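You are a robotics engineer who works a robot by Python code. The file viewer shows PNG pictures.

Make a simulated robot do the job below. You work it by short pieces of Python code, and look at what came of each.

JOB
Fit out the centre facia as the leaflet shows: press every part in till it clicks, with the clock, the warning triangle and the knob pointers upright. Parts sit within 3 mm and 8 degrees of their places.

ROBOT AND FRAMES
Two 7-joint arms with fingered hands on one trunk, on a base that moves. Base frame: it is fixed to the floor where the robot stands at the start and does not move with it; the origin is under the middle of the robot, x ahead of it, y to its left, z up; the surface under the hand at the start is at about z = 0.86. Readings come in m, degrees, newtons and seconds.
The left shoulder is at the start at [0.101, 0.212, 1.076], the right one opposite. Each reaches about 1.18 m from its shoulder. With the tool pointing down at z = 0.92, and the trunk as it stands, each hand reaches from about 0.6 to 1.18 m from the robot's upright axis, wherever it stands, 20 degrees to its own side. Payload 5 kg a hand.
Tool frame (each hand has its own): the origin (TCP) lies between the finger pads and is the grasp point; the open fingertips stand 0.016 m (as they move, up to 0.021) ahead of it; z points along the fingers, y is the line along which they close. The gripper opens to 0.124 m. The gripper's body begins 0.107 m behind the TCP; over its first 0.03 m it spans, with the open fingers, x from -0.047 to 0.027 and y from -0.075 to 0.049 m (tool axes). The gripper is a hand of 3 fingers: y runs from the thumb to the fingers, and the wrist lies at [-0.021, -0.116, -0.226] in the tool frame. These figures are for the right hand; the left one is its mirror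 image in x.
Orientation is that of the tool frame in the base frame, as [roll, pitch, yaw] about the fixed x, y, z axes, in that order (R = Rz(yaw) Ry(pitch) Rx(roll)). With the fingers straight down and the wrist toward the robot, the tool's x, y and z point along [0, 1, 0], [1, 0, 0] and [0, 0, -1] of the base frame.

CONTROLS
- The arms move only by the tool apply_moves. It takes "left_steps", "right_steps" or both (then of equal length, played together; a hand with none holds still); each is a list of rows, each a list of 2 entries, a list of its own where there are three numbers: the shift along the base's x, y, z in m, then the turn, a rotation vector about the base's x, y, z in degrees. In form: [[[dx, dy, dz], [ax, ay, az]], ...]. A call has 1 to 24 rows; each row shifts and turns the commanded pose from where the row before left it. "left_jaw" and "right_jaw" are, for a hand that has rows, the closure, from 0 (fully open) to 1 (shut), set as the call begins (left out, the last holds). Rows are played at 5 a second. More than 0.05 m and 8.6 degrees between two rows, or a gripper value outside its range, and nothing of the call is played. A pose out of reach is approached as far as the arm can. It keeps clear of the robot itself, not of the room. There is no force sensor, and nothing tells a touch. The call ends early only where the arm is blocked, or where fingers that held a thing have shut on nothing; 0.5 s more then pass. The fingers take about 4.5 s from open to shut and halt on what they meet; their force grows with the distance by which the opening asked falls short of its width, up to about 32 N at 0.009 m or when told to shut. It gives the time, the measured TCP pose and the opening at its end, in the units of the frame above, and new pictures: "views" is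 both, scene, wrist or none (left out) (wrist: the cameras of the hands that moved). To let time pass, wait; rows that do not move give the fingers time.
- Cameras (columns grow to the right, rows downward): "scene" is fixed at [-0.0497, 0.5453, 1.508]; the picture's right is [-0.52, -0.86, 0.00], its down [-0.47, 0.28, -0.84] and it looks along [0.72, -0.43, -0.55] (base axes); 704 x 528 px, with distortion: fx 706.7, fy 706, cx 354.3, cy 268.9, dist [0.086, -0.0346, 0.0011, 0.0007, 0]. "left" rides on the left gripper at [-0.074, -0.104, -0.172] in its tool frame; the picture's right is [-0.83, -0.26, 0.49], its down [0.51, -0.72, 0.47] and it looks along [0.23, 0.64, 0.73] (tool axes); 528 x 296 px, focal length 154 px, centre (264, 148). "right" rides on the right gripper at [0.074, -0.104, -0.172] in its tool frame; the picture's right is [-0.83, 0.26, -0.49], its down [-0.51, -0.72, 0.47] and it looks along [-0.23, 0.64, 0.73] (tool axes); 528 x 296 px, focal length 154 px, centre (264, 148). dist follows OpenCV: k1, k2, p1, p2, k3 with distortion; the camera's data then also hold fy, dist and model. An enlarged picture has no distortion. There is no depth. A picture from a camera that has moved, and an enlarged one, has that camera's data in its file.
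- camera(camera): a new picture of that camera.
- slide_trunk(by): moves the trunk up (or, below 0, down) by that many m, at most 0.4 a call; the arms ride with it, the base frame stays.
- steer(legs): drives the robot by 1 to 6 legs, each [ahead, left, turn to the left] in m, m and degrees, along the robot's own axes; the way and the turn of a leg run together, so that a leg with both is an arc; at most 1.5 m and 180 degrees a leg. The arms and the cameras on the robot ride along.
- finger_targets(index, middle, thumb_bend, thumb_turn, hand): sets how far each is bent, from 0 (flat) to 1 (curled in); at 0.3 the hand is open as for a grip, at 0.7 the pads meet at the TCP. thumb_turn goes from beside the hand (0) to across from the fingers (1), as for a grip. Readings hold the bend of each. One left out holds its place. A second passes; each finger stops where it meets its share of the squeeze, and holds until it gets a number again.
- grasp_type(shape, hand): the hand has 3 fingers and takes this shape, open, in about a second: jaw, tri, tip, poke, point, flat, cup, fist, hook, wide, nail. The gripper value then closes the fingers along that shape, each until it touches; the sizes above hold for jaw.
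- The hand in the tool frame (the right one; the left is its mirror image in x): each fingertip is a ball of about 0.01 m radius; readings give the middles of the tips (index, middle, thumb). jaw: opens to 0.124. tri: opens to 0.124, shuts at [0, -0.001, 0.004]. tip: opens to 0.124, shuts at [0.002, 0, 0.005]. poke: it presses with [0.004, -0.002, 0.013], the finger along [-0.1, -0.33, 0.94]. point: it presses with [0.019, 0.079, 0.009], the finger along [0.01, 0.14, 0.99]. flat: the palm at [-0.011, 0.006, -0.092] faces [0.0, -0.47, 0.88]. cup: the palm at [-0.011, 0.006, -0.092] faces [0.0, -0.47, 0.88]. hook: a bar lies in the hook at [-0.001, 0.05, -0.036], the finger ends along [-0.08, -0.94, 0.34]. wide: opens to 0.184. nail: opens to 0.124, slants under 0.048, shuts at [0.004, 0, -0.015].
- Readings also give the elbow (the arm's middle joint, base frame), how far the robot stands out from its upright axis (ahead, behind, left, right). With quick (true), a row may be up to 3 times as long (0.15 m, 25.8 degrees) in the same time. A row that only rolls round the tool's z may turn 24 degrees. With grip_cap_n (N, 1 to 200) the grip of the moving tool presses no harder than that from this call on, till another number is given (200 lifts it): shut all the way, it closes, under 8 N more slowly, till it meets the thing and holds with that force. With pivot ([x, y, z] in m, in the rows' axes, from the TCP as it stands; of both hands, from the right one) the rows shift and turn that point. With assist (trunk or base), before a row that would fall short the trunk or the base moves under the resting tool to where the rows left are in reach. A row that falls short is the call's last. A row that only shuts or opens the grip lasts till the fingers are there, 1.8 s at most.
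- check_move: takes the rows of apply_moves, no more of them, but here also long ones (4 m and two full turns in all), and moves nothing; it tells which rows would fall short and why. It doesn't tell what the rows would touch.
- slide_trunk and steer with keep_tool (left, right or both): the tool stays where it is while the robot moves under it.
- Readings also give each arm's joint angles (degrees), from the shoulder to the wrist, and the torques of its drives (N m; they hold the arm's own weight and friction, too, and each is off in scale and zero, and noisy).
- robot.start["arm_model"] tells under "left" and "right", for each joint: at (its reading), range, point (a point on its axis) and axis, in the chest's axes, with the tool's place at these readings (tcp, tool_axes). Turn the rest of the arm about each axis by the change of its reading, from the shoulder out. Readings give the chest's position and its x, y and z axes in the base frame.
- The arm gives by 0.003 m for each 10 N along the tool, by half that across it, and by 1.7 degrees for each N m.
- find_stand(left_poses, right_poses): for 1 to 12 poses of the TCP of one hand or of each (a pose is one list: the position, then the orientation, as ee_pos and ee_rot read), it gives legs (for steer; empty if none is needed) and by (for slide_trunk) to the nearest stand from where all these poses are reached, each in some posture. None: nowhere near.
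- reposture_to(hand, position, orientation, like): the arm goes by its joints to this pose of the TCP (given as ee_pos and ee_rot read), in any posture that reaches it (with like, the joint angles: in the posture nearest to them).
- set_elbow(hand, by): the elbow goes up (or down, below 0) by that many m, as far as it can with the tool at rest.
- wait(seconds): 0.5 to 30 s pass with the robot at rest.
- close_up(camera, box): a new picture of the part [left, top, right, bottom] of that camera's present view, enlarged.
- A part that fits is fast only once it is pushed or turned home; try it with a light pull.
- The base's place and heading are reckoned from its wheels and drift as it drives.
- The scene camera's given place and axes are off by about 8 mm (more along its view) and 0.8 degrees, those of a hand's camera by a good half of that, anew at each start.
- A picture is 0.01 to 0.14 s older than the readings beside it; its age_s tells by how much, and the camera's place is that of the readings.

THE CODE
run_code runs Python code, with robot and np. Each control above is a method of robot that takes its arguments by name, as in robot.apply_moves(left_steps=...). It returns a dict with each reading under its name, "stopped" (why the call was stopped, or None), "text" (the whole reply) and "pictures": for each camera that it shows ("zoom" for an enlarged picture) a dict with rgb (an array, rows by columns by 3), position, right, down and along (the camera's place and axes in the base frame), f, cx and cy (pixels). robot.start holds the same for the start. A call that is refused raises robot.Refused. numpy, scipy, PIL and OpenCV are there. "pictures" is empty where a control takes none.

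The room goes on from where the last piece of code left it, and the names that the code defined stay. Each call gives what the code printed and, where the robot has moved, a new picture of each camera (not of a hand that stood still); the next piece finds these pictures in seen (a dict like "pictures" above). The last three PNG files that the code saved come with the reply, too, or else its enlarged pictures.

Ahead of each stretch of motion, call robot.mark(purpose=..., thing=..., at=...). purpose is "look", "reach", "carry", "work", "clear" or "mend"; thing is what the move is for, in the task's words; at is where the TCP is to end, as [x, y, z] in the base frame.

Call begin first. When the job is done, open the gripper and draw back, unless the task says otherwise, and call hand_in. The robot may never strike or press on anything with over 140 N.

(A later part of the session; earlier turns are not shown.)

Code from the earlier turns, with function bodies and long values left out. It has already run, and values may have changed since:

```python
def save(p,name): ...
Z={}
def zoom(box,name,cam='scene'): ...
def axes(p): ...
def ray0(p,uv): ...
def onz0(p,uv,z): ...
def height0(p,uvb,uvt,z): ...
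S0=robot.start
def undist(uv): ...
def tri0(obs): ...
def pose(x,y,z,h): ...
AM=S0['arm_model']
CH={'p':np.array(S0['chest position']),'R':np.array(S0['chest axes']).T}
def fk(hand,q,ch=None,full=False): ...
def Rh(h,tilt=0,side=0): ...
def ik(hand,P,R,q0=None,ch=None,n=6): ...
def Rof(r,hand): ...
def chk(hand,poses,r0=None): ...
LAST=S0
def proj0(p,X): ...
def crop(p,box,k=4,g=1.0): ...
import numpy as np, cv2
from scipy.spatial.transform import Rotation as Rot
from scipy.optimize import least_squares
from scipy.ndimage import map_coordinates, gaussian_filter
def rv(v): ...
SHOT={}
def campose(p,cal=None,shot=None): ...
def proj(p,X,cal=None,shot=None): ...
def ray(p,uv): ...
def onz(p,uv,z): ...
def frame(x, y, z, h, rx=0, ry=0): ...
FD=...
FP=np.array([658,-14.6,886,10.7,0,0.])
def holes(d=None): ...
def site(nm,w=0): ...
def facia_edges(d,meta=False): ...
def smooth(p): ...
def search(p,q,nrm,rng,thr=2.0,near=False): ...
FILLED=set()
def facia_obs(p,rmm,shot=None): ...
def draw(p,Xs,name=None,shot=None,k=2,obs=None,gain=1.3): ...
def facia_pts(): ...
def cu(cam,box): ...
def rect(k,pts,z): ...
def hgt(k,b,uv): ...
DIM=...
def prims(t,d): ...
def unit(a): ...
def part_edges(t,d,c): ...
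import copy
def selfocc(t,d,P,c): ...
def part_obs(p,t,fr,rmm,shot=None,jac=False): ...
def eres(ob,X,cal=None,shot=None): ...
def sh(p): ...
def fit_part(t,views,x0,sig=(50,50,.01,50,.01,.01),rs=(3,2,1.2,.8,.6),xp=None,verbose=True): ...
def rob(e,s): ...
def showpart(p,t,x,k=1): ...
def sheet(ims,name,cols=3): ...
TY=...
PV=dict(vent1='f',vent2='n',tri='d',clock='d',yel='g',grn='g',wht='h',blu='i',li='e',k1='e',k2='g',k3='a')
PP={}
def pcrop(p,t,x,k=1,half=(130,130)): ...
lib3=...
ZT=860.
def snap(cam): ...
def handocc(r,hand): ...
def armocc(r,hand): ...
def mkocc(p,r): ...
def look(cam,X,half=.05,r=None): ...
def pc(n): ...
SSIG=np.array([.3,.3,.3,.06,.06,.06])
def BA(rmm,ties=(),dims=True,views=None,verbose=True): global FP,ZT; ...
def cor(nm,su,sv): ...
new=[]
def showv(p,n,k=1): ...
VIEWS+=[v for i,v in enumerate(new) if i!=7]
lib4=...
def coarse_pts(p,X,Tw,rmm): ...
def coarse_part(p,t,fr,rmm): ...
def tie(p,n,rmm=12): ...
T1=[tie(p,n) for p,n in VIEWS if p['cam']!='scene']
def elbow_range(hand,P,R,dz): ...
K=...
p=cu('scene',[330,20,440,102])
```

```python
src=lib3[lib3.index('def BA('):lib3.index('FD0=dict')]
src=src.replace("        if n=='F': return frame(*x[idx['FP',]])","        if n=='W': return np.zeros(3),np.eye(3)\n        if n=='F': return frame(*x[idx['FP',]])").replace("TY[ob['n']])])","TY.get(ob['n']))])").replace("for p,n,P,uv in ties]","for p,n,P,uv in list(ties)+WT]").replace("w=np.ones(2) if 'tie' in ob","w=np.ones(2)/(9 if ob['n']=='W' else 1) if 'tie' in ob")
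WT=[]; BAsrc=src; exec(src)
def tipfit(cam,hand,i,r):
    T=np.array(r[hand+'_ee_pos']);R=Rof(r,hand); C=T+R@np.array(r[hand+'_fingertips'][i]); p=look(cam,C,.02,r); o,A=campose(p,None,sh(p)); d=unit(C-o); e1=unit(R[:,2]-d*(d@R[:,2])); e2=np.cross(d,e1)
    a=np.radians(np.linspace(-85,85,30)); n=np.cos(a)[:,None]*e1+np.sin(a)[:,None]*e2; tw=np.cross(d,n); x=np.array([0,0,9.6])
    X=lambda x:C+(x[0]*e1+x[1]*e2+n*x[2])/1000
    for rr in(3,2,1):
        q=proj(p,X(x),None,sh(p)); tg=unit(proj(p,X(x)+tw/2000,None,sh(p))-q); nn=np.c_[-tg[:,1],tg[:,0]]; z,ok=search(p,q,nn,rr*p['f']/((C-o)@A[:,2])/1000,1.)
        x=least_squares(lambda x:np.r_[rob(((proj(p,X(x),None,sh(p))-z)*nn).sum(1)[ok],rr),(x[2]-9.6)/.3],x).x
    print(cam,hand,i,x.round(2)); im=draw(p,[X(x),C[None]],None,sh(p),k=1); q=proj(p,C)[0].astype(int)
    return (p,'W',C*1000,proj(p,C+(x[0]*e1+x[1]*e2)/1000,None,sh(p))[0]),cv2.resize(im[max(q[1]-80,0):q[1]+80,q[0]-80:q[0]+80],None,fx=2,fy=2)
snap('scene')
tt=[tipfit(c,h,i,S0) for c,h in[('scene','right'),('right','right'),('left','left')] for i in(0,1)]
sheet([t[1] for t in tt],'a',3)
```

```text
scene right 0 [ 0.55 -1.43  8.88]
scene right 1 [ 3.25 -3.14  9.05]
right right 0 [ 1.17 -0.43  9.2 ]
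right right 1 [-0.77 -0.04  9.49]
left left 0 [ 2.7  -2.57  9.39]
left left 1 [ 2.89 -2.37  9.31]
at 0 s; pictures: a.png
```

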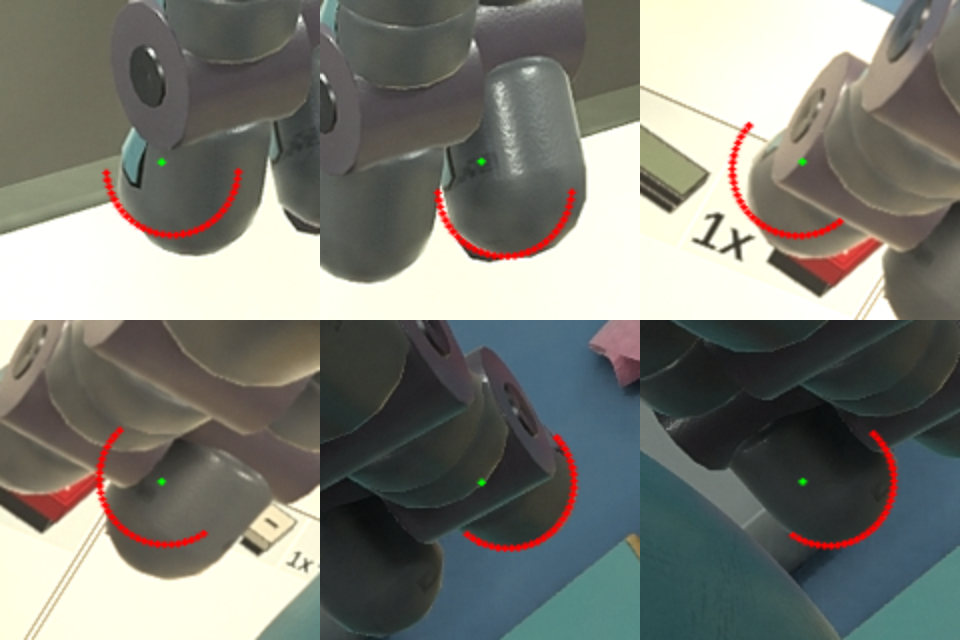

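```python
def tipfit(cam,hand,i,r,rng=6):
    T=np.array(r[hand+'_ee_pos']);R=Rof(r,hand); C=T+R@np.array(r[hand+'_fingertips'][i]); p=look(cam,C,.02,r); o,A=campose(p,None,sh(p)); d=unit(C-o); e1=unit(R[:,2]-d*(d@R[:,2])); e2=np.cross(d,e1)
    a=np.radians(np.linspace(-85,85,30)); n=np.cos(a)[:,None]*e1+np.sin(a)[:,None]*e2; tw=np.cross(d,n); x=np.array([0,0,9.6])
    X=lambda x:C+(x[0]*e1+x[1]*e2+n*x[2])/1000
    dd,ppm=coarse_pts(p,X(x),tw,rng); J=np.c_[proj(p,C+e1/1000)[0]-proj(p,C)[0],proj(p,C+e2/1000)[0]-proj(p,C)[0]]; x[:2]=np.linalg.solve(J,dd)
    for rr in(1,.7):
        q=proj(p,X(x),None,sh(p)); tg=unit(proj(p,X(x)+tw/2000,None,sh(p))-q); nn=np.c_[-tg[:,1],tg[:,0]]; z,ok=search(p,q,nn,rr*ppm,1.)
        x=least_squares(lambda x:np.r_[rob(((proj(p,X(x),None,sh(p))-z)*nn).sum(1)[ok],rr),(x[2]-9.6)/.1],x).x
    print(cam,hand,i,x.round(2)); im=draw(p,[X(x),C[None]],None,sh(p),k=1); q=proj(p,C)[0].astype(int)
    return (p,'W',C*1000,proj(p,C+(x[0]*e1+x[1]*e2)/1000,None,sh(p))[0]),cv2.resize(im[max(q[1]-80,0):q[1]+80,q[0]-80:q[0]+80],None,fx=2,fy=2)
tt=[tipfit(c,h,i,S0) for c,h in[('scene','right'),('right','right'),('left','left')] for i in(0,1)]
sheet([t[1] for t in tt],'a',3)
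WT+=[t[0] for t in tt]
BA(.8,verbose=8)
for n in PP: print(n,PP[n].round(1))
```

```text
scene right 0 [ 2.49 -4.09  9.58]
scene right 1 [ 3.03 -4.46  9.62]
right right 0 [ 1.46 -4.36  9.54]
right right 1 [ 1.65 -4.23  9.59]
left left 0 [ 2.58 -2.46  9.51]
left left 1 [ 2.59 -2.37  9.56]
('cal', 'scene') [ 6.22 -4.22 -2.54 -0.11  0.17  0.49] +- [2.06 0.77 1.44 0.02 0.1  0.05]
('cal', 'left') [-3.01 -3.59 -3.9  -0.3  -0.07  0.04] +- [0.81 0.66 1.14 0.1  0.09 0.09]
('cal', 'right') [-4.34 -3.75 -2.76  0.11 -0.28  0.01] +- [0.78 0.64 1.13 0.1  0.1  0.09]
('ZT',) [860.43] +- [1.38]
('FP',) [652.81 -22.36 887.8    9.96] +- [0.86 0.84 1.33 0.1 ]
r1:F:226:0.08 r1:F:193:0.06 s:W:2:0.14 s:W:2:1.64 r1:W:2:0.87 r1:W:2:0.15 l0:W:2:0.20 l0:W:2:0.17
vent1 [595.7 226.9 860.4  -5.7   0.    0. ]
vent2 [788.9 257.7 860.4  80.8   0.    0. ]
tri [ 931.7  372.8  860.4 -106.9    0.     0. ]
clock [880.2 299.8 860.4  10.2   0.    0. ]
yel [ 853.9 -282.4  860.4   15.9    0.     0. ]
grn [ 874.1 -363.5  860.4  -76.6    0.     0. ]
wht [ 611.9 -347.6  860.4   29.2    0.     0. ]
blu [449.4 299.4 860.4  -2.9   0.    0. ]
li [707.4 381.6 860.4 -21.2   0.    0. ]
k1 [787.4 402.2 860.4 141.6   0.    0. ]
k2 [ 752.9 -289.5  860.4  -28.2    0.     0. ]
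k3 [ 972.3 -292.2  860.4  -91.2    0.     0. ]
at 0 s; pictures: a.png
```

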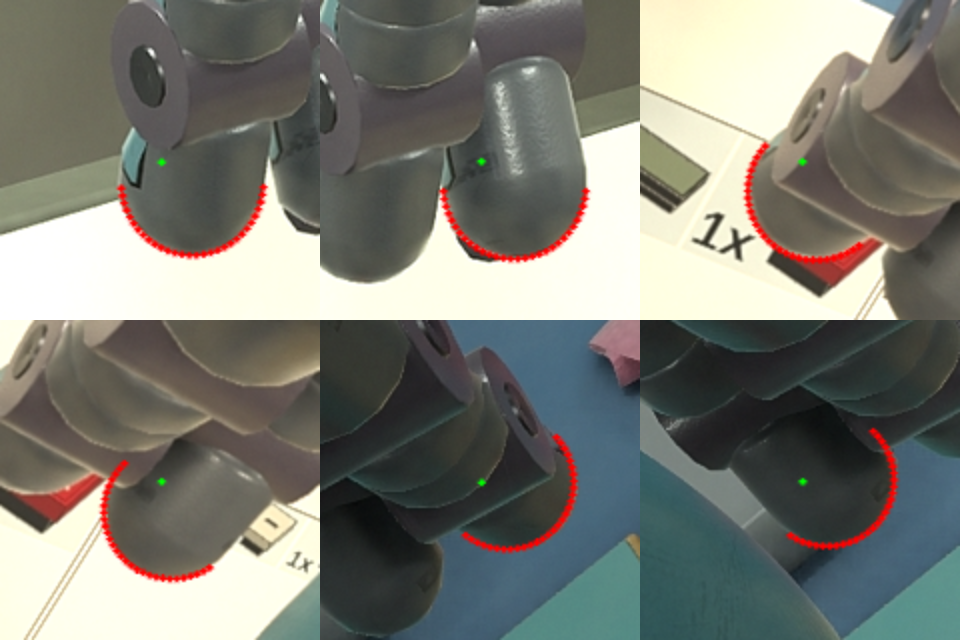

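```python
lib5='''
from scipy.spatial.transform import Slerp
from scipy.ndimage import uniform_filter1d
def cur(hand,r=None):
    r=r or LAST; return np.array(r[hand+'_ee_pos']),Rof(r,hand)
CMD={h:cur(h) for h in('left','right')}
def dense(p0,R0,wps,step,ast,rnd):
    Ps=[p0]+[np.array(w[0],float) for w in wps]; Rs=[R0]+[w[1] for w in wps]
    c=[max(np.linalg.norm(Ps[i+1]-Ps[i])/step,np.degrees(Rot.from_matrix(Rs[i+1]@Rs[i].T).magnitude())/ast,1e-4) for i in range(len(wps))]; t=np.r_[0,np.cumsum(c)]
    s=np.linspace(0,t[-1],600); P=np.stack([np.interp(s,t,np.array(Ps)[:,k]) for k in range(3)],1)
    if len(wps)>1 and rnd:
        w=int(min(rnd/step,min(c))/t[-1]*599)
        if w>0: E=np.vstack([2*P[0]-P[w:0:-1],P,2*P[-1]-P[-2:-w-2:-1]]); P=uniform_filter1d(E,2*w+1,axis=0)[w:-w]
    return s,P,Slerp(t,Rot.from_matrix(Rs))
def ease(n):
    v=np.ones(n)
    if n>=3: v[0]=.5;v[-1]=.3
    if n>=5: v[1]=.85;v[-2]=.65
    return v
def mkrows(hand,wps,step=.04,ast=8.,n=None,rnd=.025,start=None):
    p0,R0=start or CMD[hand]; s,P,sl=dense(p0,R0,wps,step,ast,rnd)
    m=1
    while ease(m).sum()<s[-1]: m+=1
    n=max(n or 0,m); v=ease(n); u=np.clip(np.r_[0,np.cumsum(v)]/v.sum()*s[-1],0,s[-1])
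    Q=np.stack([np.interp(u,s,P[:,k]) for k in range(3)],1); RR=sl(u)
    return [[list(map(float,Q[i+1]-Q[i])),list(map(float,(RR[i+1]*RR[i].inv()).as_rotvec(degrees=True)))] for i in range(n)]
def report(r,hands):
    for h in hands:
        p,R=cur(h,r); print('t',r['time_s'],h,p,r[h+'_ee_rot'],'err mm',((p-CMD[h][0])*1000).round(1),'deg',Rot.from_matrix(R@CMD[h][1].T).as_rotvec(degrees=True).round(1),'open',r[h+'_opening'],'elbow',r[h+'_elbow'],'\\n   tips',r[h+'_fingertips'],'q',r[h+'_joint angles'],'tau',r[h+'_joint torques'])
    if r['stopped']: print('STOPPED',r['stopped'])
def go(left=None,right=None,step=.04,ast=8.,n=None,rnd=.025,dry=False,**kw):
    global LAST
    W={h:w for h,w in(('left',left),('right',right)) if w}; n=max(len(mkrows(h,w,step,ast,n,rnd)) for h,w in W.items()); rows={h:mkrows(h,w,step,ast,n,rnd) for h,w in W.items()}
    k=(n+23)//24; m=(n+k-1)//k
    if k==1: txt=robot.check_move(**{h+'_steps':rows[h] for h in W})['text']
    else: txt=robot.check_move(**{h+'_steps':mkrows(h,W[h],step*k,ast*k,24,rnd) for h in W})['text']
    if dry: print(n,txt); return
    if 'every row is in reach' not in txt: raise RuntimeError(txt)
    for a in range(0,n,m):
        r=robot.apply_moves(**{h+'_steps':rows[h][a:a+m] for h in W},**kw); LAST=r
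        if r['stopped']: break
    for h,w in W.items(): CMD[h]=(np.array(w[-1][0],float),w[-1][1])
    report(r,W)
    if r['stopped']:
        for h in W: CMD[h]=cur(h)
        raise RuntimeError(r['text'])
    return r
def jaw(hand,val,rows=1,**kw):
    global LAST
    r=robot.apply_moves(**{hand+'_steps':[[[0,0,0],[0,0,0]]]*rows,hand+'_jaw':float(val)},**kw); LAST=r; report(r,[hand]); return r
def cl(w): return float(np.clip(1-w/.124,0,1))
def mark(purpose,thing,at): robot.mark(purpose=purpose,thing=thing,at=[float(round(a,4)) for a in at])
def up(z): return np.array([0,0,z])
def addviews(cam,names,sites=(),half=.045):
    snap(cam); out=[]
    for n in names:
        p=look(cam,pc(n),half)
        if p is not None: out.append((p,n))
    for s in sites:
        p=look(cam,site(s),.06)
        if p is not None: p['filled']=set(DONE); out.append((p,'F'))
    VIEWS.extend(out); return out
DONE=set()
'''
exec(lib5)
R=Rh(PP['vent1'][3]); G=pc('vent1')-R@[.004,0,0]; G[2]=.94
WL=[(G+[0,.02,.05],R),(G,R)]; WR=[([.76,-.25,1.12],Rh(10)),([.72,-.36,1.02],Rh(16))]
go(WL,WR,dry=True)
mark('reach','first air vent',G-up(.049))
r=go(WL,WR,left_jaw=cl(.074),right_jaw=cl(.05))
print(r['text'])
```

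```text
11 every row is in reach
left fingertips at the last pose, as now bent (base frame): [[0.665, 0.207, 0.936], [0.667, 0.231, 0.935], [0.524, 0.23, 0.938]]
right fingertips at the last pose, as now bent (base frame): [[0.785, -0.331, 1.015], [0.792, -0.355, 1.014], [0.65, -0.38, 1.017]]
t 2.7 left [0.594  0.2228 0.94  ] [-179.9, 0.0, 84.2] err mm [-1.3 -0.1  0. ] deg [ 0.   0.1 -0.1] open 0.0748 elbow [0.3273, 0.6169, 0.9578] 
   tips [[-0.0077, 0.0472, 0.0046], [0.0152, 0.0469, 0.0047], [0.0001, -0.048, 0.0037]] q [92.3, 60.1, -35.8, 138.7, 62.7, -99.2, 55.4] tau [22.89, 13.29, 18.16, -1.69, -1.68, 1.22, -0.34]
t 2.7 right [ 0.719  -0.361   1.0203] [180.0, -0.1, 106.0] err mm [-1.  -1.   0.3] deg [ 0.1  0.  -0. ] open 0.0506 elbow [0.3079, -0.6418, 1.0214] 
   tips [[0.0081, 0.0346, 0.0054], [-0.015, 0.0347, 0.0052], [-0.0004, -0.0366, 0.0029]] q [104.2, 66.7, -40.4, 111.8, 77.3, -86.0, 22.5] tau [35.39, 16.64, 13.81, -0.72, -0.21, 0.84, 0.75]
time_s: 2.7
left_ee_pos: [0.594, 0.2228, 0.94]
left_ee_rot: [-179.9, 0.0, 84.2]
left_opening: 0.0748
left_shape: jaw
left_bend: [0.46, 0.46, 0.46, 0.99]
left_fingertips: [[-0.0077, 0.0472, 0.0046], [0.0152, 0.0469, 0.0047], [0.0001, -0.048, 0.0037]]
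left_joint angles: [92.3, 60.1, -35.8, 138.7, 62.7, -99.2, 55.4]
left_joint torques: [22.89, 13.29, 18.16, -1.69, -1.68, 1.22, -0.34]
left_elbow: [0.3273, 0.6169, 0.9578]
right_ee_pos: [0.719, -0.361, 1.0203]
right_ee_rot: [180.0, -0.1, 106.0]
right_opening: 0.0506
right_shape: jaw
right_bend: [0.54, 0.54, 0.53, 1.0]
right_fingertips: [[0.0081, 0.0346, 0.0054], [-0.015, 0.0347, 0.0052], [-0.0004, -0.0366, 0.0029]]
right_joint angles: [104.2, 66.7, -40.4, 111.8, 77.3, -86.0, 22.5]
right_joint torques: [35.39, 16.64, 13.81, -0.72, -0.21, 0.84, 0.75]
right_elbow: [0.3079, -0.6418, 1.0214]
left joints allow a turn about the tool's z of: [230.0, -110.0]
right joints allow a turn about the tool's z of: [150.0, -180.0]
trunk travel left (down, up): [-0.264, 0.299]
robot x, y, heading: [-0.0019, 0.0025, 0.0]
stands out: [0.804, 0.298, 0.706, 0.735]
chest position: [0.0845, -0.0007, 1.0889]
chest axes: [[0.803, 0.0, -0.596], [-0.0001, 1.0, 0.0], [0.596, 0.0001, 0.803]]
at 3 s; pictures: scene, right, left
```

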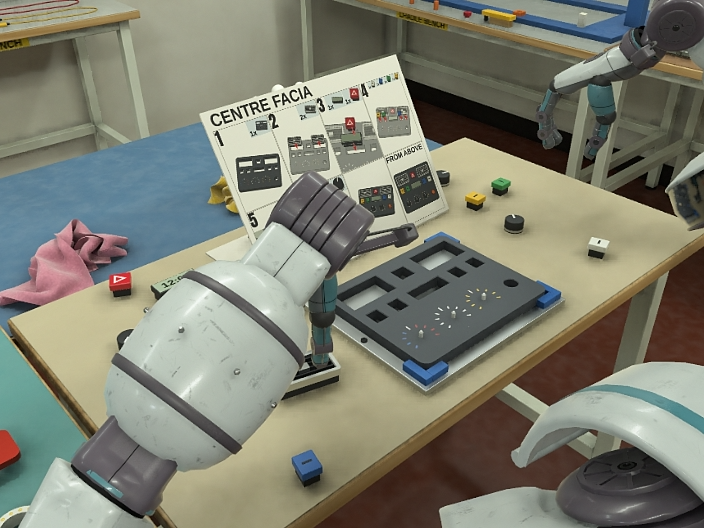

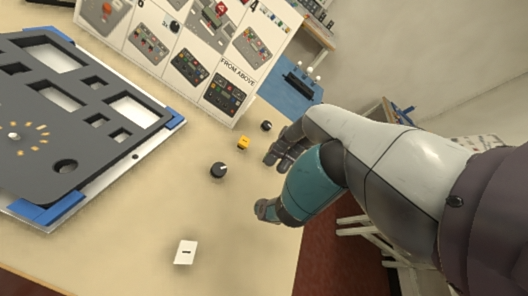

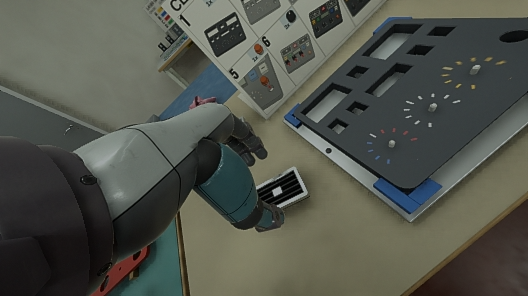

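```python
new=addviews('left',['vent1'],['ventL','ventR','p1','p3'])+addviews('right',['yel','wht','k2','k3'],['ventR','ventL','p3'])
T1=[tie(p,n,6) for p,n in new]; print()
snap('scene')
tt=[tipfit(c,h,i,LAST,3) for c,h in[('scene','right'),('right','right'),('left','left')] for i in(0,1)]
sheet([t[1] for t in tt],'b',3)
BA(.8,T1,views=VIEWS[:-len(new)],verbose=False); BA(1.2,verbose=False); BA(.8,verbose=20)
print(SHOT)
for n in PP: print(n,PP[n].round(1))
sheet([showv(p,n) for p,n in new],'a',3)
```

```text
left vent1 [-0.3  0.3]; left F [0.  0.4]; left F [0.  0.4]; left F [0.  0.5]; left F [0.  0.5]; right yel [-1.8 -1.3]; right wht [-2.1 -0.6]; right k2 [-1.8 -1.5]; right k3 [-2.1 -1.6]; right F [-2.4 -1.2]; right F [-2.8 -1.2]; right F [-2.6 -1. ]; 
scene right 0 [-0.44  1.43  9.65]
scene right 1 [-0.49  0.16  9.6 ]
right right 0 [-1.27  2.08  9.63]
right right 1 [-0.88  1.1   9.56]
left left 0 [ 0.81 -0.5   9.51]
left left 1 [0.03 0.17 9.55]
('cal', 'scene') [ 5.11 -4.58 -1.68 -0.1   0.22  0.55] +- [1.29 0.51 0.96 0.01 0.06 0.04]
('cal', 'left') [-3.26 -3.49 -4.28 -0.22 -0.1   0.07] +- [0.57 0.54 0.84 0.06 0.06 0.06]
('cal', 'right') [-4.73 -3.26 -3.47  0.1  -0.23  0.13] +- [0.57 0.49 0.82 0.06 0.06 0.06]
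('ZT',) [861.87] +- [0.7]
('FP',) [652.06 -21.24 889.08   9.87] +- [0.67 0.47 0.69 0.06]
r1:F:225:0.09 r1:F:193:0.06 l2:vent1:155:0.08 l2:F:218:0.06 l2:F:212:0.06 l2:F:141:0.06 l2:F:285:0.10 r3:yel:91:0.16 r3:wht:74:0.16 r3:k2:106:0.14 r3:k3:107:0.27 r3:F:197:0.09 r3:F:187:0.09 r3:F:223:0.10 s:W:2:0.47 s:W:2:1.52 r1:W:2:0.73 r1:W:2:1.77 l0:W:2:0.51 l0:W:2:0.96
{0: array([ 0.0913, -0.0615,  0.0071, -0.0206,  0.0205,  0.0239]), 1: array([-0.2007, -0.1587, -0.1416, -0.0076, -0.0467, -0.0178]), 2: array([-0.1239,  0.0266, -0.0312,  0.014 , -0.0235, -0.0218]), 3: array([0.1534, 0.1261, 0.1221, 0.0106, 0.0401, 0.0216])}
vent1 [595.4 227.5 861.9  -5.8   0.    0. ]
vent2 [788.3 257.9 861.9  80.7   0.    0. ]
tri [ 931.   372.6  861.9 -107.     0.     0. ]
clock [879.5 299.9 861.9  10.1   0.    0. ]
yel [ 852.3 -280.8  861.9   15.7    0.     0. ]
grn [ 872.3 -361.7  861.9  -76.6    0.     0. ]
wht [ 610.6 -345.4  861.9   29.3    0.     0. ]
blu [449.6 300.  861.9  -2.9   0.    0. ]
li [707.1 381.7 861.9 -21.8   0.    0. ]
k1 [787.  402.1 861.9 141.6   0.    0. ]
k2 [ 751.4 -287.7  861.9  -28.2    0.     0. ]
k3 [ 970.4 -290.8  861.9  -91.6    0.     0. ]
at 3 s; pictures: b.png, a.png
```

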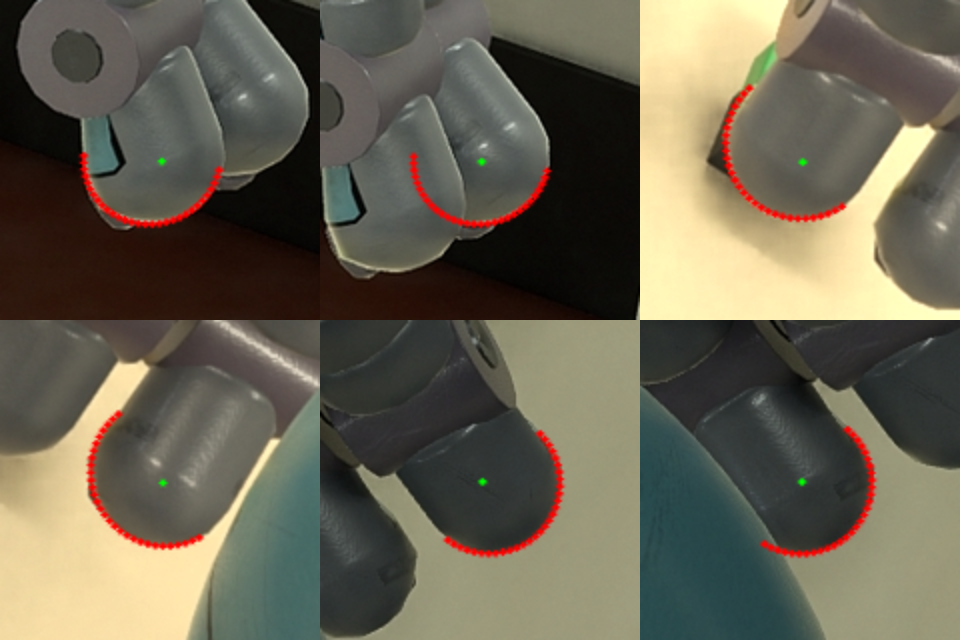

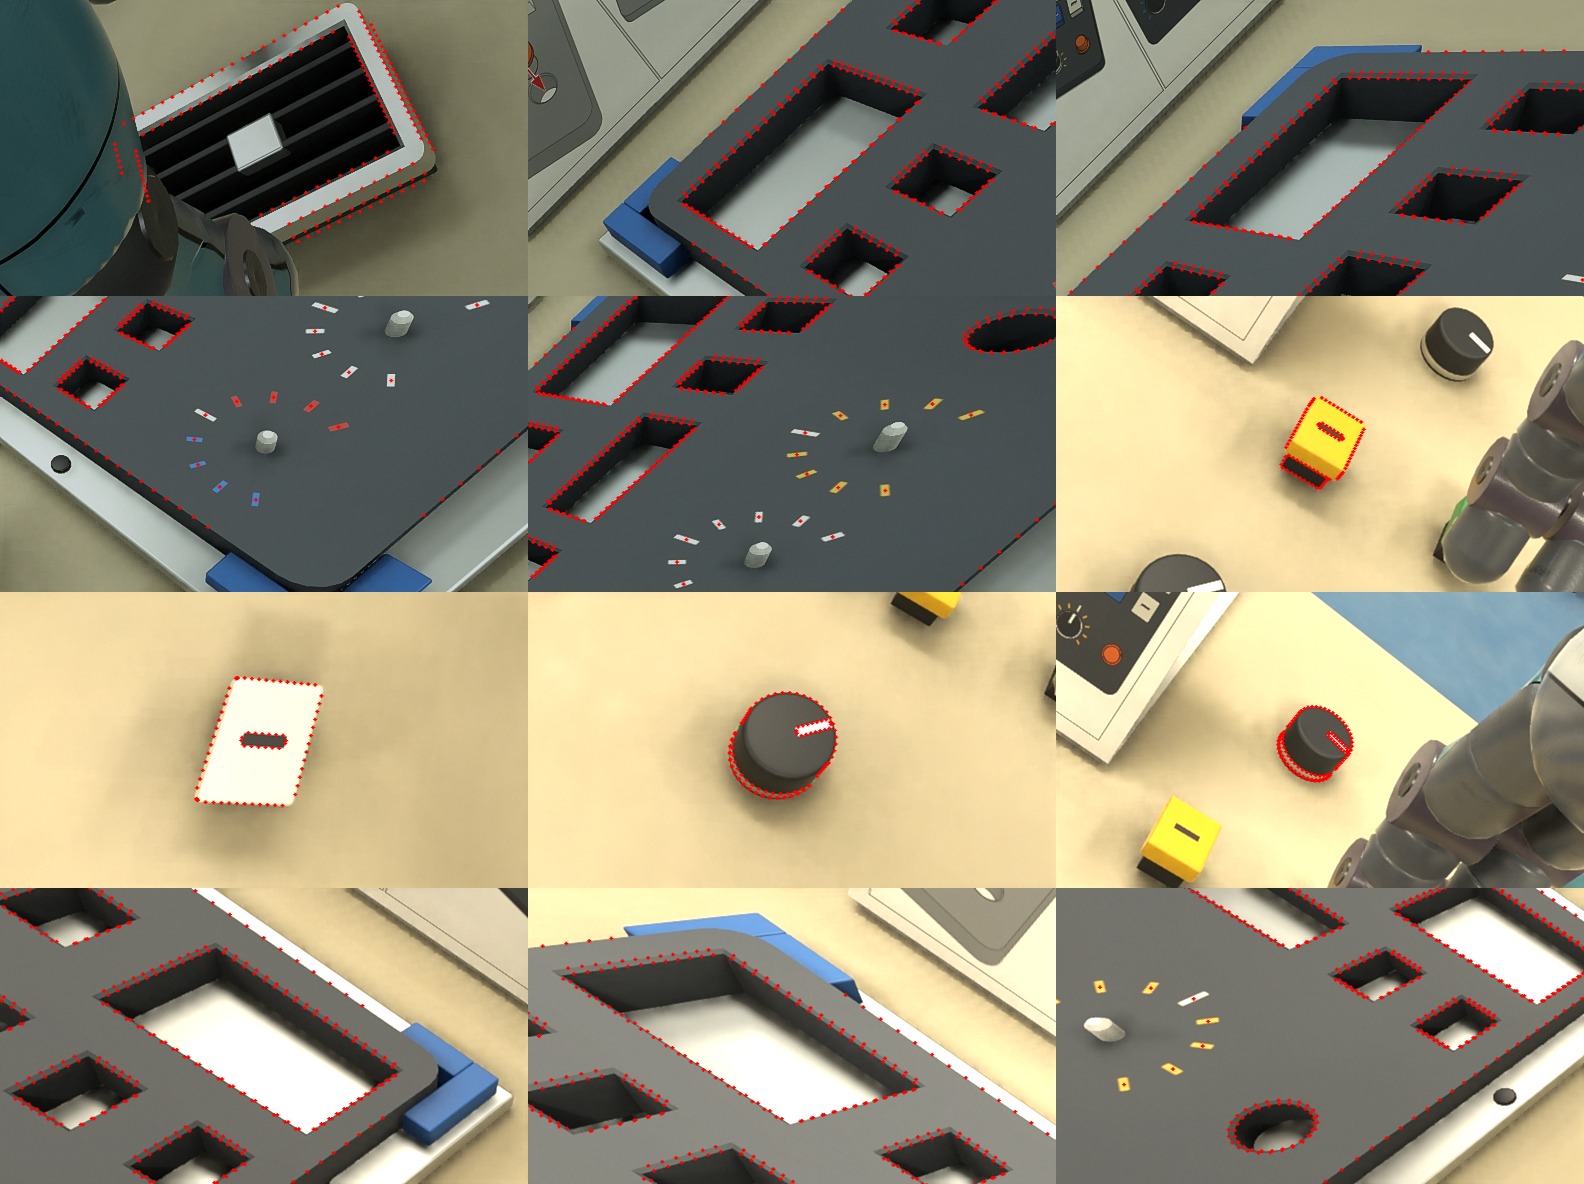

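```python
WT+=[t[0] for t in tt]; BA(.8,verbose=2)
def grasp_pose(hand,n,h,w=20.,tz=.0043):
    R=Rh(h); G=pc(n)-R@[.0037 if hand=='left' else -.0037,-.0005,0]; G[2]=(ZT+w)/1000+tz; return G,R
G,R=grasp_pose('left','vent1',PP['vent1'][3]); print(G)
mark('reach','first air vent',G)
go([(G+[.0008,0,0],R)],step=.02)
jaw('left',1,grip_cap_n=15)
snap('left'); snap('scene')
v=[look('left',pc('vent1'),.045),look('scene',pc('vent1'),.045)]
x=fit_part('vent',v,PP['vent1'],sig=(5,5,2,5,3,3)); print(PP['vent1'])
sheet([showpart(p,'vent',x) for p in v],'a')
```

```text
('cal', 'scene') [ 4.67 -4.25 -2.14 -0.1   0.25  0.57] +- [1.08 0.41 0.74 0.01 0.05 0.03]
('cal', 'left') [-3.23 -3.25 -4.19 -0.2  -0.09  0.1 ] +- [0.47 0.42 0.68 0.06 0.06 0.05]
('cal', 'right') [-4.82 -2.82 -3.57  0.09 -0.2   0.16] +- [0.42 0.39 0.62 0.06 0.06 0.06]
('ZT',) [861.46] +- [0.55]
('FP',) [651.85 -21.39 888.7    9.83] +- [0.49 0.31 0.53 0.05]
l2:W:2:1.17 l2:W:2:1.13
[0.5954 0.2238 0.8858]
t 3.9 left [0.5966 0.2215 0.8852] [-179.9, 0.0, 84.2] err mm [ 0.4 -2.3 -0.6] deg [0.  0.1 0. ] open 0.0748 elbow [0.3069, 0.6246, 0.9434] 
   tips [[-0.0077, 0.0472, 0.0046], [0.0152, 0.0469, 0.0047], [0.0001, -0.048, 0.0037]] q [86.8, 62.2, -38.7, 139.6, 57.0, -93.4, 55.7] tau [21.5, 16.55, 18.77, -0.5, -1.62, 1.38, -0.41]
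t 5.8 left [0.5966 0.2216 0.8853] [-179.9, 0.1, 84.2] err mm [ 0.4 -2.2 -0.5] deg [-0.1  0.1  0. ] open 0.045 elbow [0.3052, 0.6254, 0.9424] 
   tips [[-0.0092, 0.0314, 0.0047], [0.0148, 0.0316, 0.0053], [0.0, -0.0366, 0.0031]] q [86.8, 62.3, -38.7, 139.6, 57.0, -93.4, 55.8] tau [21.71, 17.36, 19.79, -0.02, -1.59, 1.18, -0.45]
vent [593.4  228.12 862.79  -5.69  -0.07  -0.05] [(104, 59, 0.15), (33, 20, 0.44)]
[595.3104 227.56   861.4635  -5.8052   0.       0.    ]
at 6 s; pictures: scene, left, a.png
```

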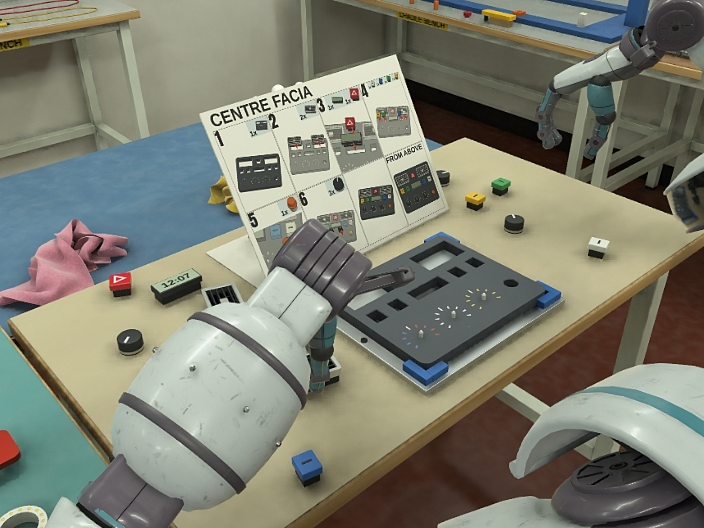

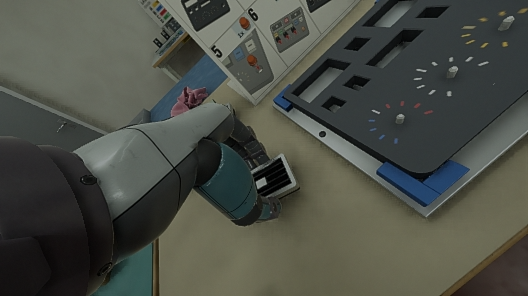

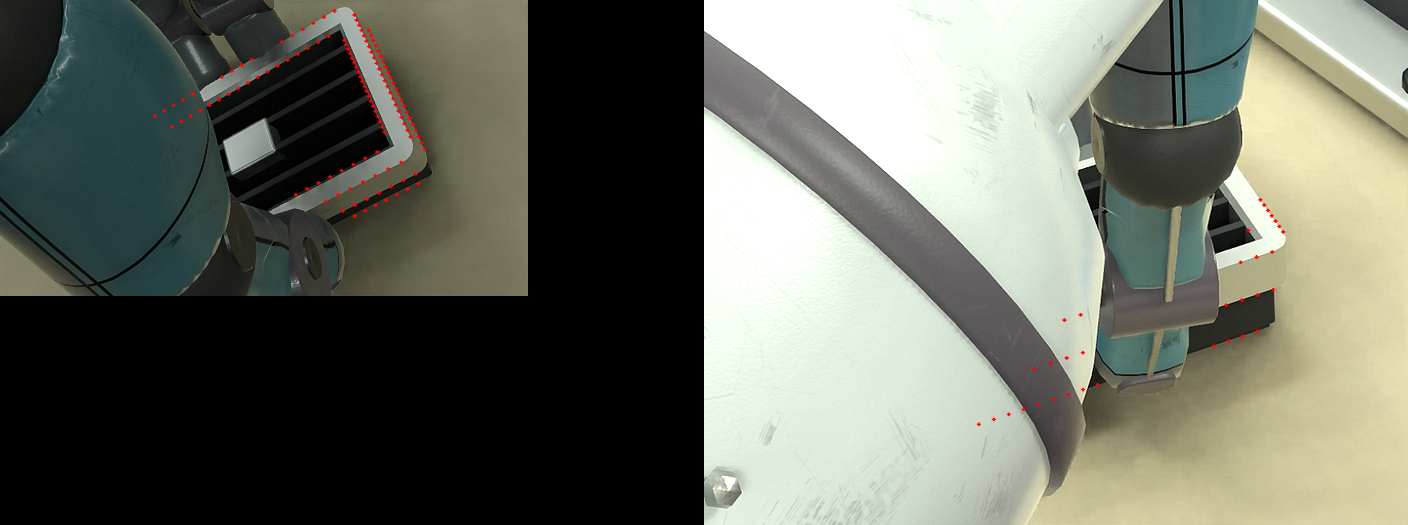

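```python
lib6='''
REL={}
def setrel(hand,x,r=None):
    T,R=cur(hand,r); o,Rp=frame(*x); REL[hand]=(R.T@(o-T),R.T@Rp); print('in hand',(REL[hand][0]*1000).round(1))
def tox(o,R):
    h=np.degrees(np.arctan2(R[1,1],R[0,1])); t=Rot.from_matrix(R@rv([0,0,h-90]).T).as_rotvec(degrees=True); return np.r_[o*1000,h+t[2],t[:2]]
def heldx(hand):
    T,R=cur(hand); return tox(T+R@REL[hand][0],R@REL[hand][1])
def target(hand,s,w,dh=0):
    Rp=rv([0,0,FP[3]+dh-90]); R=Rp@REL[hand][1].T; return site(s,w)-R@REL[hand][0],R
def register(cam,sites,half=.06,sig=4):
    w=snap(cam); vs=[p for p in(look(cam,site(s),half) for s in sites) if p is not None]; FILLED.clear(); FILLED.update(DONE)
    if cam=='scene' or not vs: return vs
    x=np.zeros(6)
    for r in(1.5,1.,.7):
        obs=[o for o in(facia_obs(p,r,x) for p in vs) if len(o['I'])]; X=facia_pts()
        if not obs: return vs
        x=least_squares(lambda x:np.concatenate([rob(eres(o,X[o['I']],None,x),r*.8) for o in obs]+[x/SSIG/sig]),x).x
    SHOT[w['shot']]=x; print(' reg',cam,x.round(2),[(len(e),int((abs(e)<.7).sum())) for o in obs for e in[eres(o,X[o['I']],None,x)]]); return vs
def offs(x,s):
    o,R=frame(*FP); d=(np.array(x[:3])-site(s)*1000)@R; print('  >> off from',s,'u,v,w',d.round(2),'yaw %.1f'%((x[3]-FP[3]+180)%360-180),'tilt',np.round(x[4:],1)); return d
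def measure(t,x0,s,cams=('left','right','scene'),sites=('ventL','ventR','p1','p3'),half=None,sig=(3,3,2,4,3,3),rs=(2.5,1.5,1,.7,.5),name='a'):
    global MV
    half=half or (.04 if t in('vent','clock') else .028); o,R=frame(*x0); MV=[]
    for c in cams:
        register(c,sites if c!='scene' else ()); p=look(c,o+R[:,2]*.014,half)
        if p is not None: MV.append(p)
    x=fit_part(t,MV,x0,sig=sig,rs=rs)
    if s: offs(x,s)
    show(t,x,name); return x
def show(t,x,name='a'):
    ims=[]
    for p in MV:
        if p['cam']=='scene': ims.append(pcrop(p,t,x,2,(440,296)))
        else: ims.append(showpart(p,t,x,2)[:,88:-88])
    sheet(ims,name,2)
def handocc(r,hand):
    T=np.array(r[hand+'_ee_pos']);R=Rof(r,hand); tips=np.array(r[hand+'_fingertips']); m=np.array([1 if hand=='right' else -1,1,1]); S=[]
    for i,tp in enumerate(tips):
        if i<2:
            b=np.array([(.015,-.018)[i],.01,-.095])*m; mid=tp+[0,.014,-.022]
            for s in np.linspace(0,1,8): S+=[(tp+(mid-tp)*s,.0105+.002*s),(mid+(b-mid)*s+[0,.012*np.sin(s*np.pi),0],.013+.003*s)]
        else:
            b=np.array([0,-.045,-.115])*m; mid=tp+[0,-.007,-.025]
            for s in np.linspace(0,1,10): S+=[(tp+(mid-tp)*s,.0115+.004*s),(mid+(b-mid)*s,.014+.011*min(s*1.5,1))]
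    S+=[(np.array([-.005,.0-.1*s,-.11-.1*s])*m,.034) for s in np.linspace(0,1,6)]
    return [(T+R@c,rr) for c,rr in S]
def armocc(r,hand):
    pts=fk(hand,r[hand+'_joint angles'],{'p':np.array(r['chest position']),'R':np.array(r['chest axes']).T},True)[2]
    return [(a+(b-a)*s,rr) for a,b,rr in[(pts[1],pts[3],.055),(pts[3],pts[5],.04),(pts[4],pts[4]+(pts[5]-pts[4])*.4,.08)] for s in np.linspace(0,1,12)]
'''
exec(lib6)
setrel('left',x)
P,R=target('left','ventR',8); T0,R0=CMD['left']
mark('carry','first air vent',target('left','ventR',-8)[0])
go([(T0+up(.06),R0),(P+up(.022),R),(P,R)],step=.035)
x=measure('vent',heldx('left'),'ventR'); setrel('left',x)
```

```text
in hand [ 6.2 -3.8 22.5]
t 9.1 left [ 0.7263 -0.0961  0.9188] [-179.9, -0.1, 99.2] err mm [ 0.7  0.  -0.4] deg [ 0.1 -0.  -0.5] open 0.0435 elbow [0.5607, 0.345, 1.0885] 
   tips [[-0.0087, 0.0294, 0.0046], [0.0165, 0.0315, 0.006], [-0.0014, -0.0359, 0.0038]] q [127.6, 20.1, -82.5, 108.6, 56.1, -100.6, 92.0] tau [36.3, 0.54, 24.95, -2.49, -2.12, 0.31, -0.38]
 reg left [-0.07  0.66 -0.91  0.04  0.12 -0.08] [(119, 118), (82, 62)]
 reg right [-0.23  0.41  0.02  0.06  0.06  0.02] [(77, 74), (131, 110), (208, 180)]
vent [721.83 -92.16 894.1    9.8    0.11   0.13] [(110, 97, 0.14), (150, 129, 0.25), (148, 138, 0.12)]
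  >> off from ventR u,v,w [1.65 0.85 5.4 ] yaw -0.0 tilt [0.1 0.1]
in hand [ 4.6 -3.7 24.7]
at 9 s; pictures: scene, left, a.png
```

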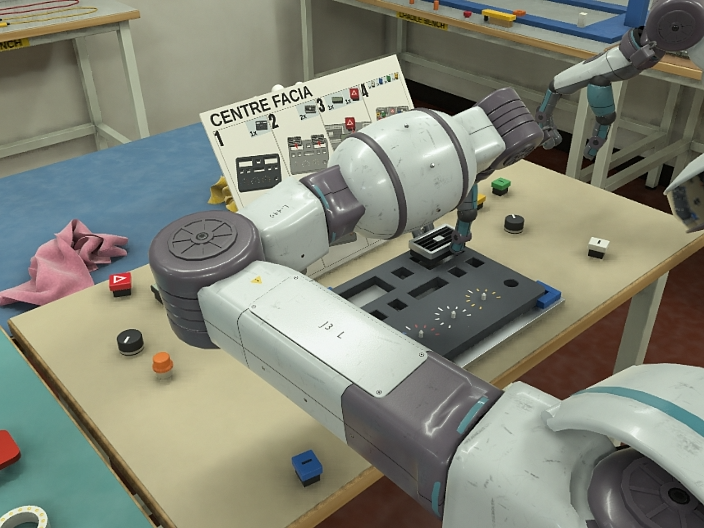

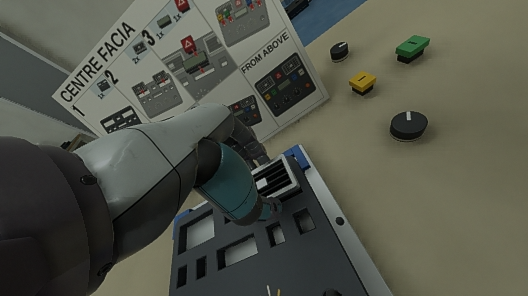

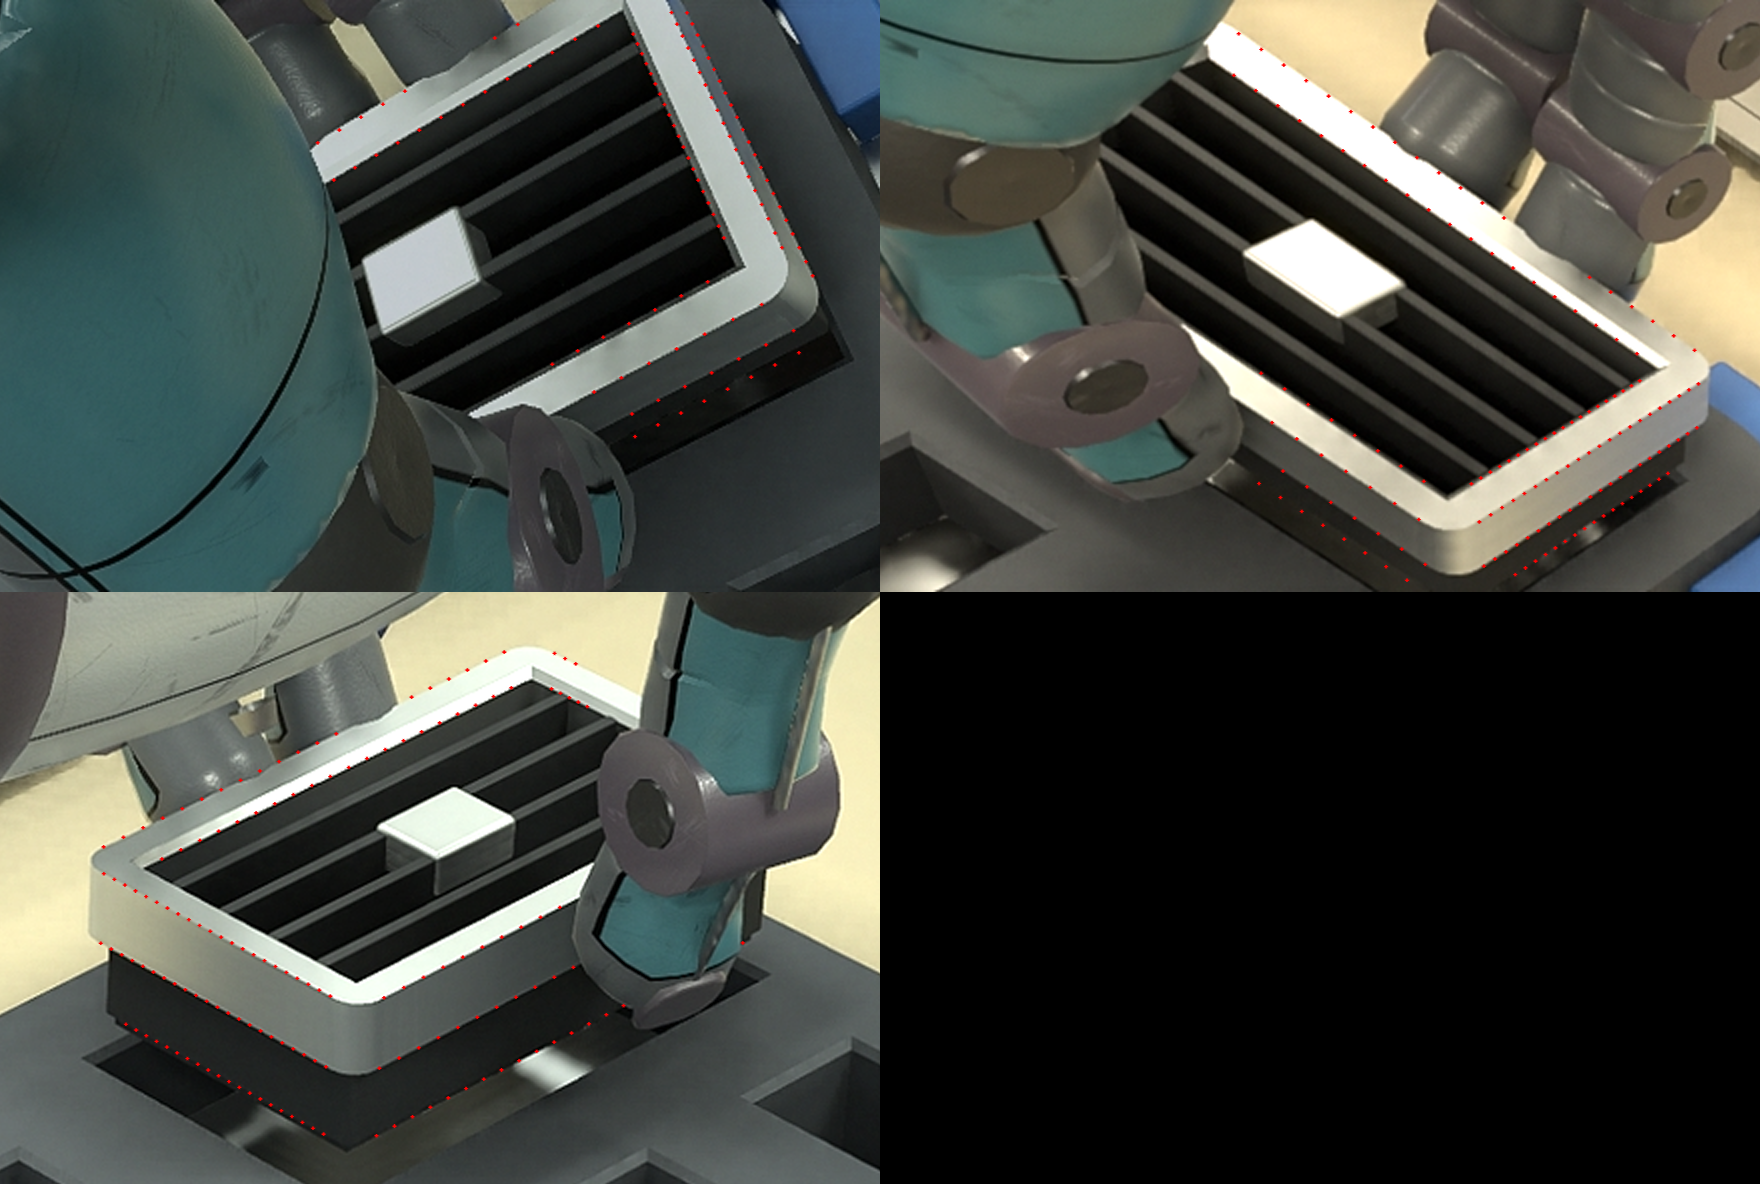

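```python
def nudge(hand,x,s,w,rot=True,gain=1.,dh=0,step=.006,**kw):
    o,Rp=frame(*x); T,R=cur(hand); dR=rv([0,0,FP[3]+dh-90])@Rp.T if rot else np.eye(3)
    d=site(s,w)-(T+dR@(o-T)); d[:2]*=gain; P0,R0=CMD[hand]
    return go(**{hand:[(P0+d,dR@R0)]},step=step,**kw)
nudge('left',x,'ventR',.5,rot=False)
x=measure('vent',heldx('left'),'ventR',sites=('ventL','s3','p3')); setrel('left',x)
```

```text
t 9.7 left [ 0.7246 -0.0949  0.9136] [-179.9, -0.2, 99.9] err mm [ 0.1 -0.3 -0.7] deg [ 0.2 -0.   0.2] open 0.0435 elbow [0.562, 0.3425, 1.0834] 
   tips [[-0.0087, 0.0294, 0.0046], [0.0165, 0.0315, 0.006], [-0.0014, -0.0359, 0.0038]] q [127.2, 20.2, -82.7, 108.9, 55.7, -100.8, 92.7] tau [37.01, -0.46, 25.01, -2.24, -1.96, 0.14, -0.49]
 reg left [ 0.03  0.75  1.8   0.09  0.09 -0.01] [(119, 119), (196, 189)]
 reg right [-0.22  0.29  0.01  0.08  0.07  0.01] [(67, 62), (169, 147), (198, 175)]
vent [720.15 -91.42 889.43  10.15   0.03   0.16] [(108, 99, 0.11), (154, 124, 0.15), (141, 137, 0.08)]
  >> off from ventR u,v,w [ 0.63 -0.68  0.73] yaw 0.3 tilt [0.  0.2]
in hand [ 4.1 -3.7 24.2]
at 10 s; pictures: scene, left, a.png
```

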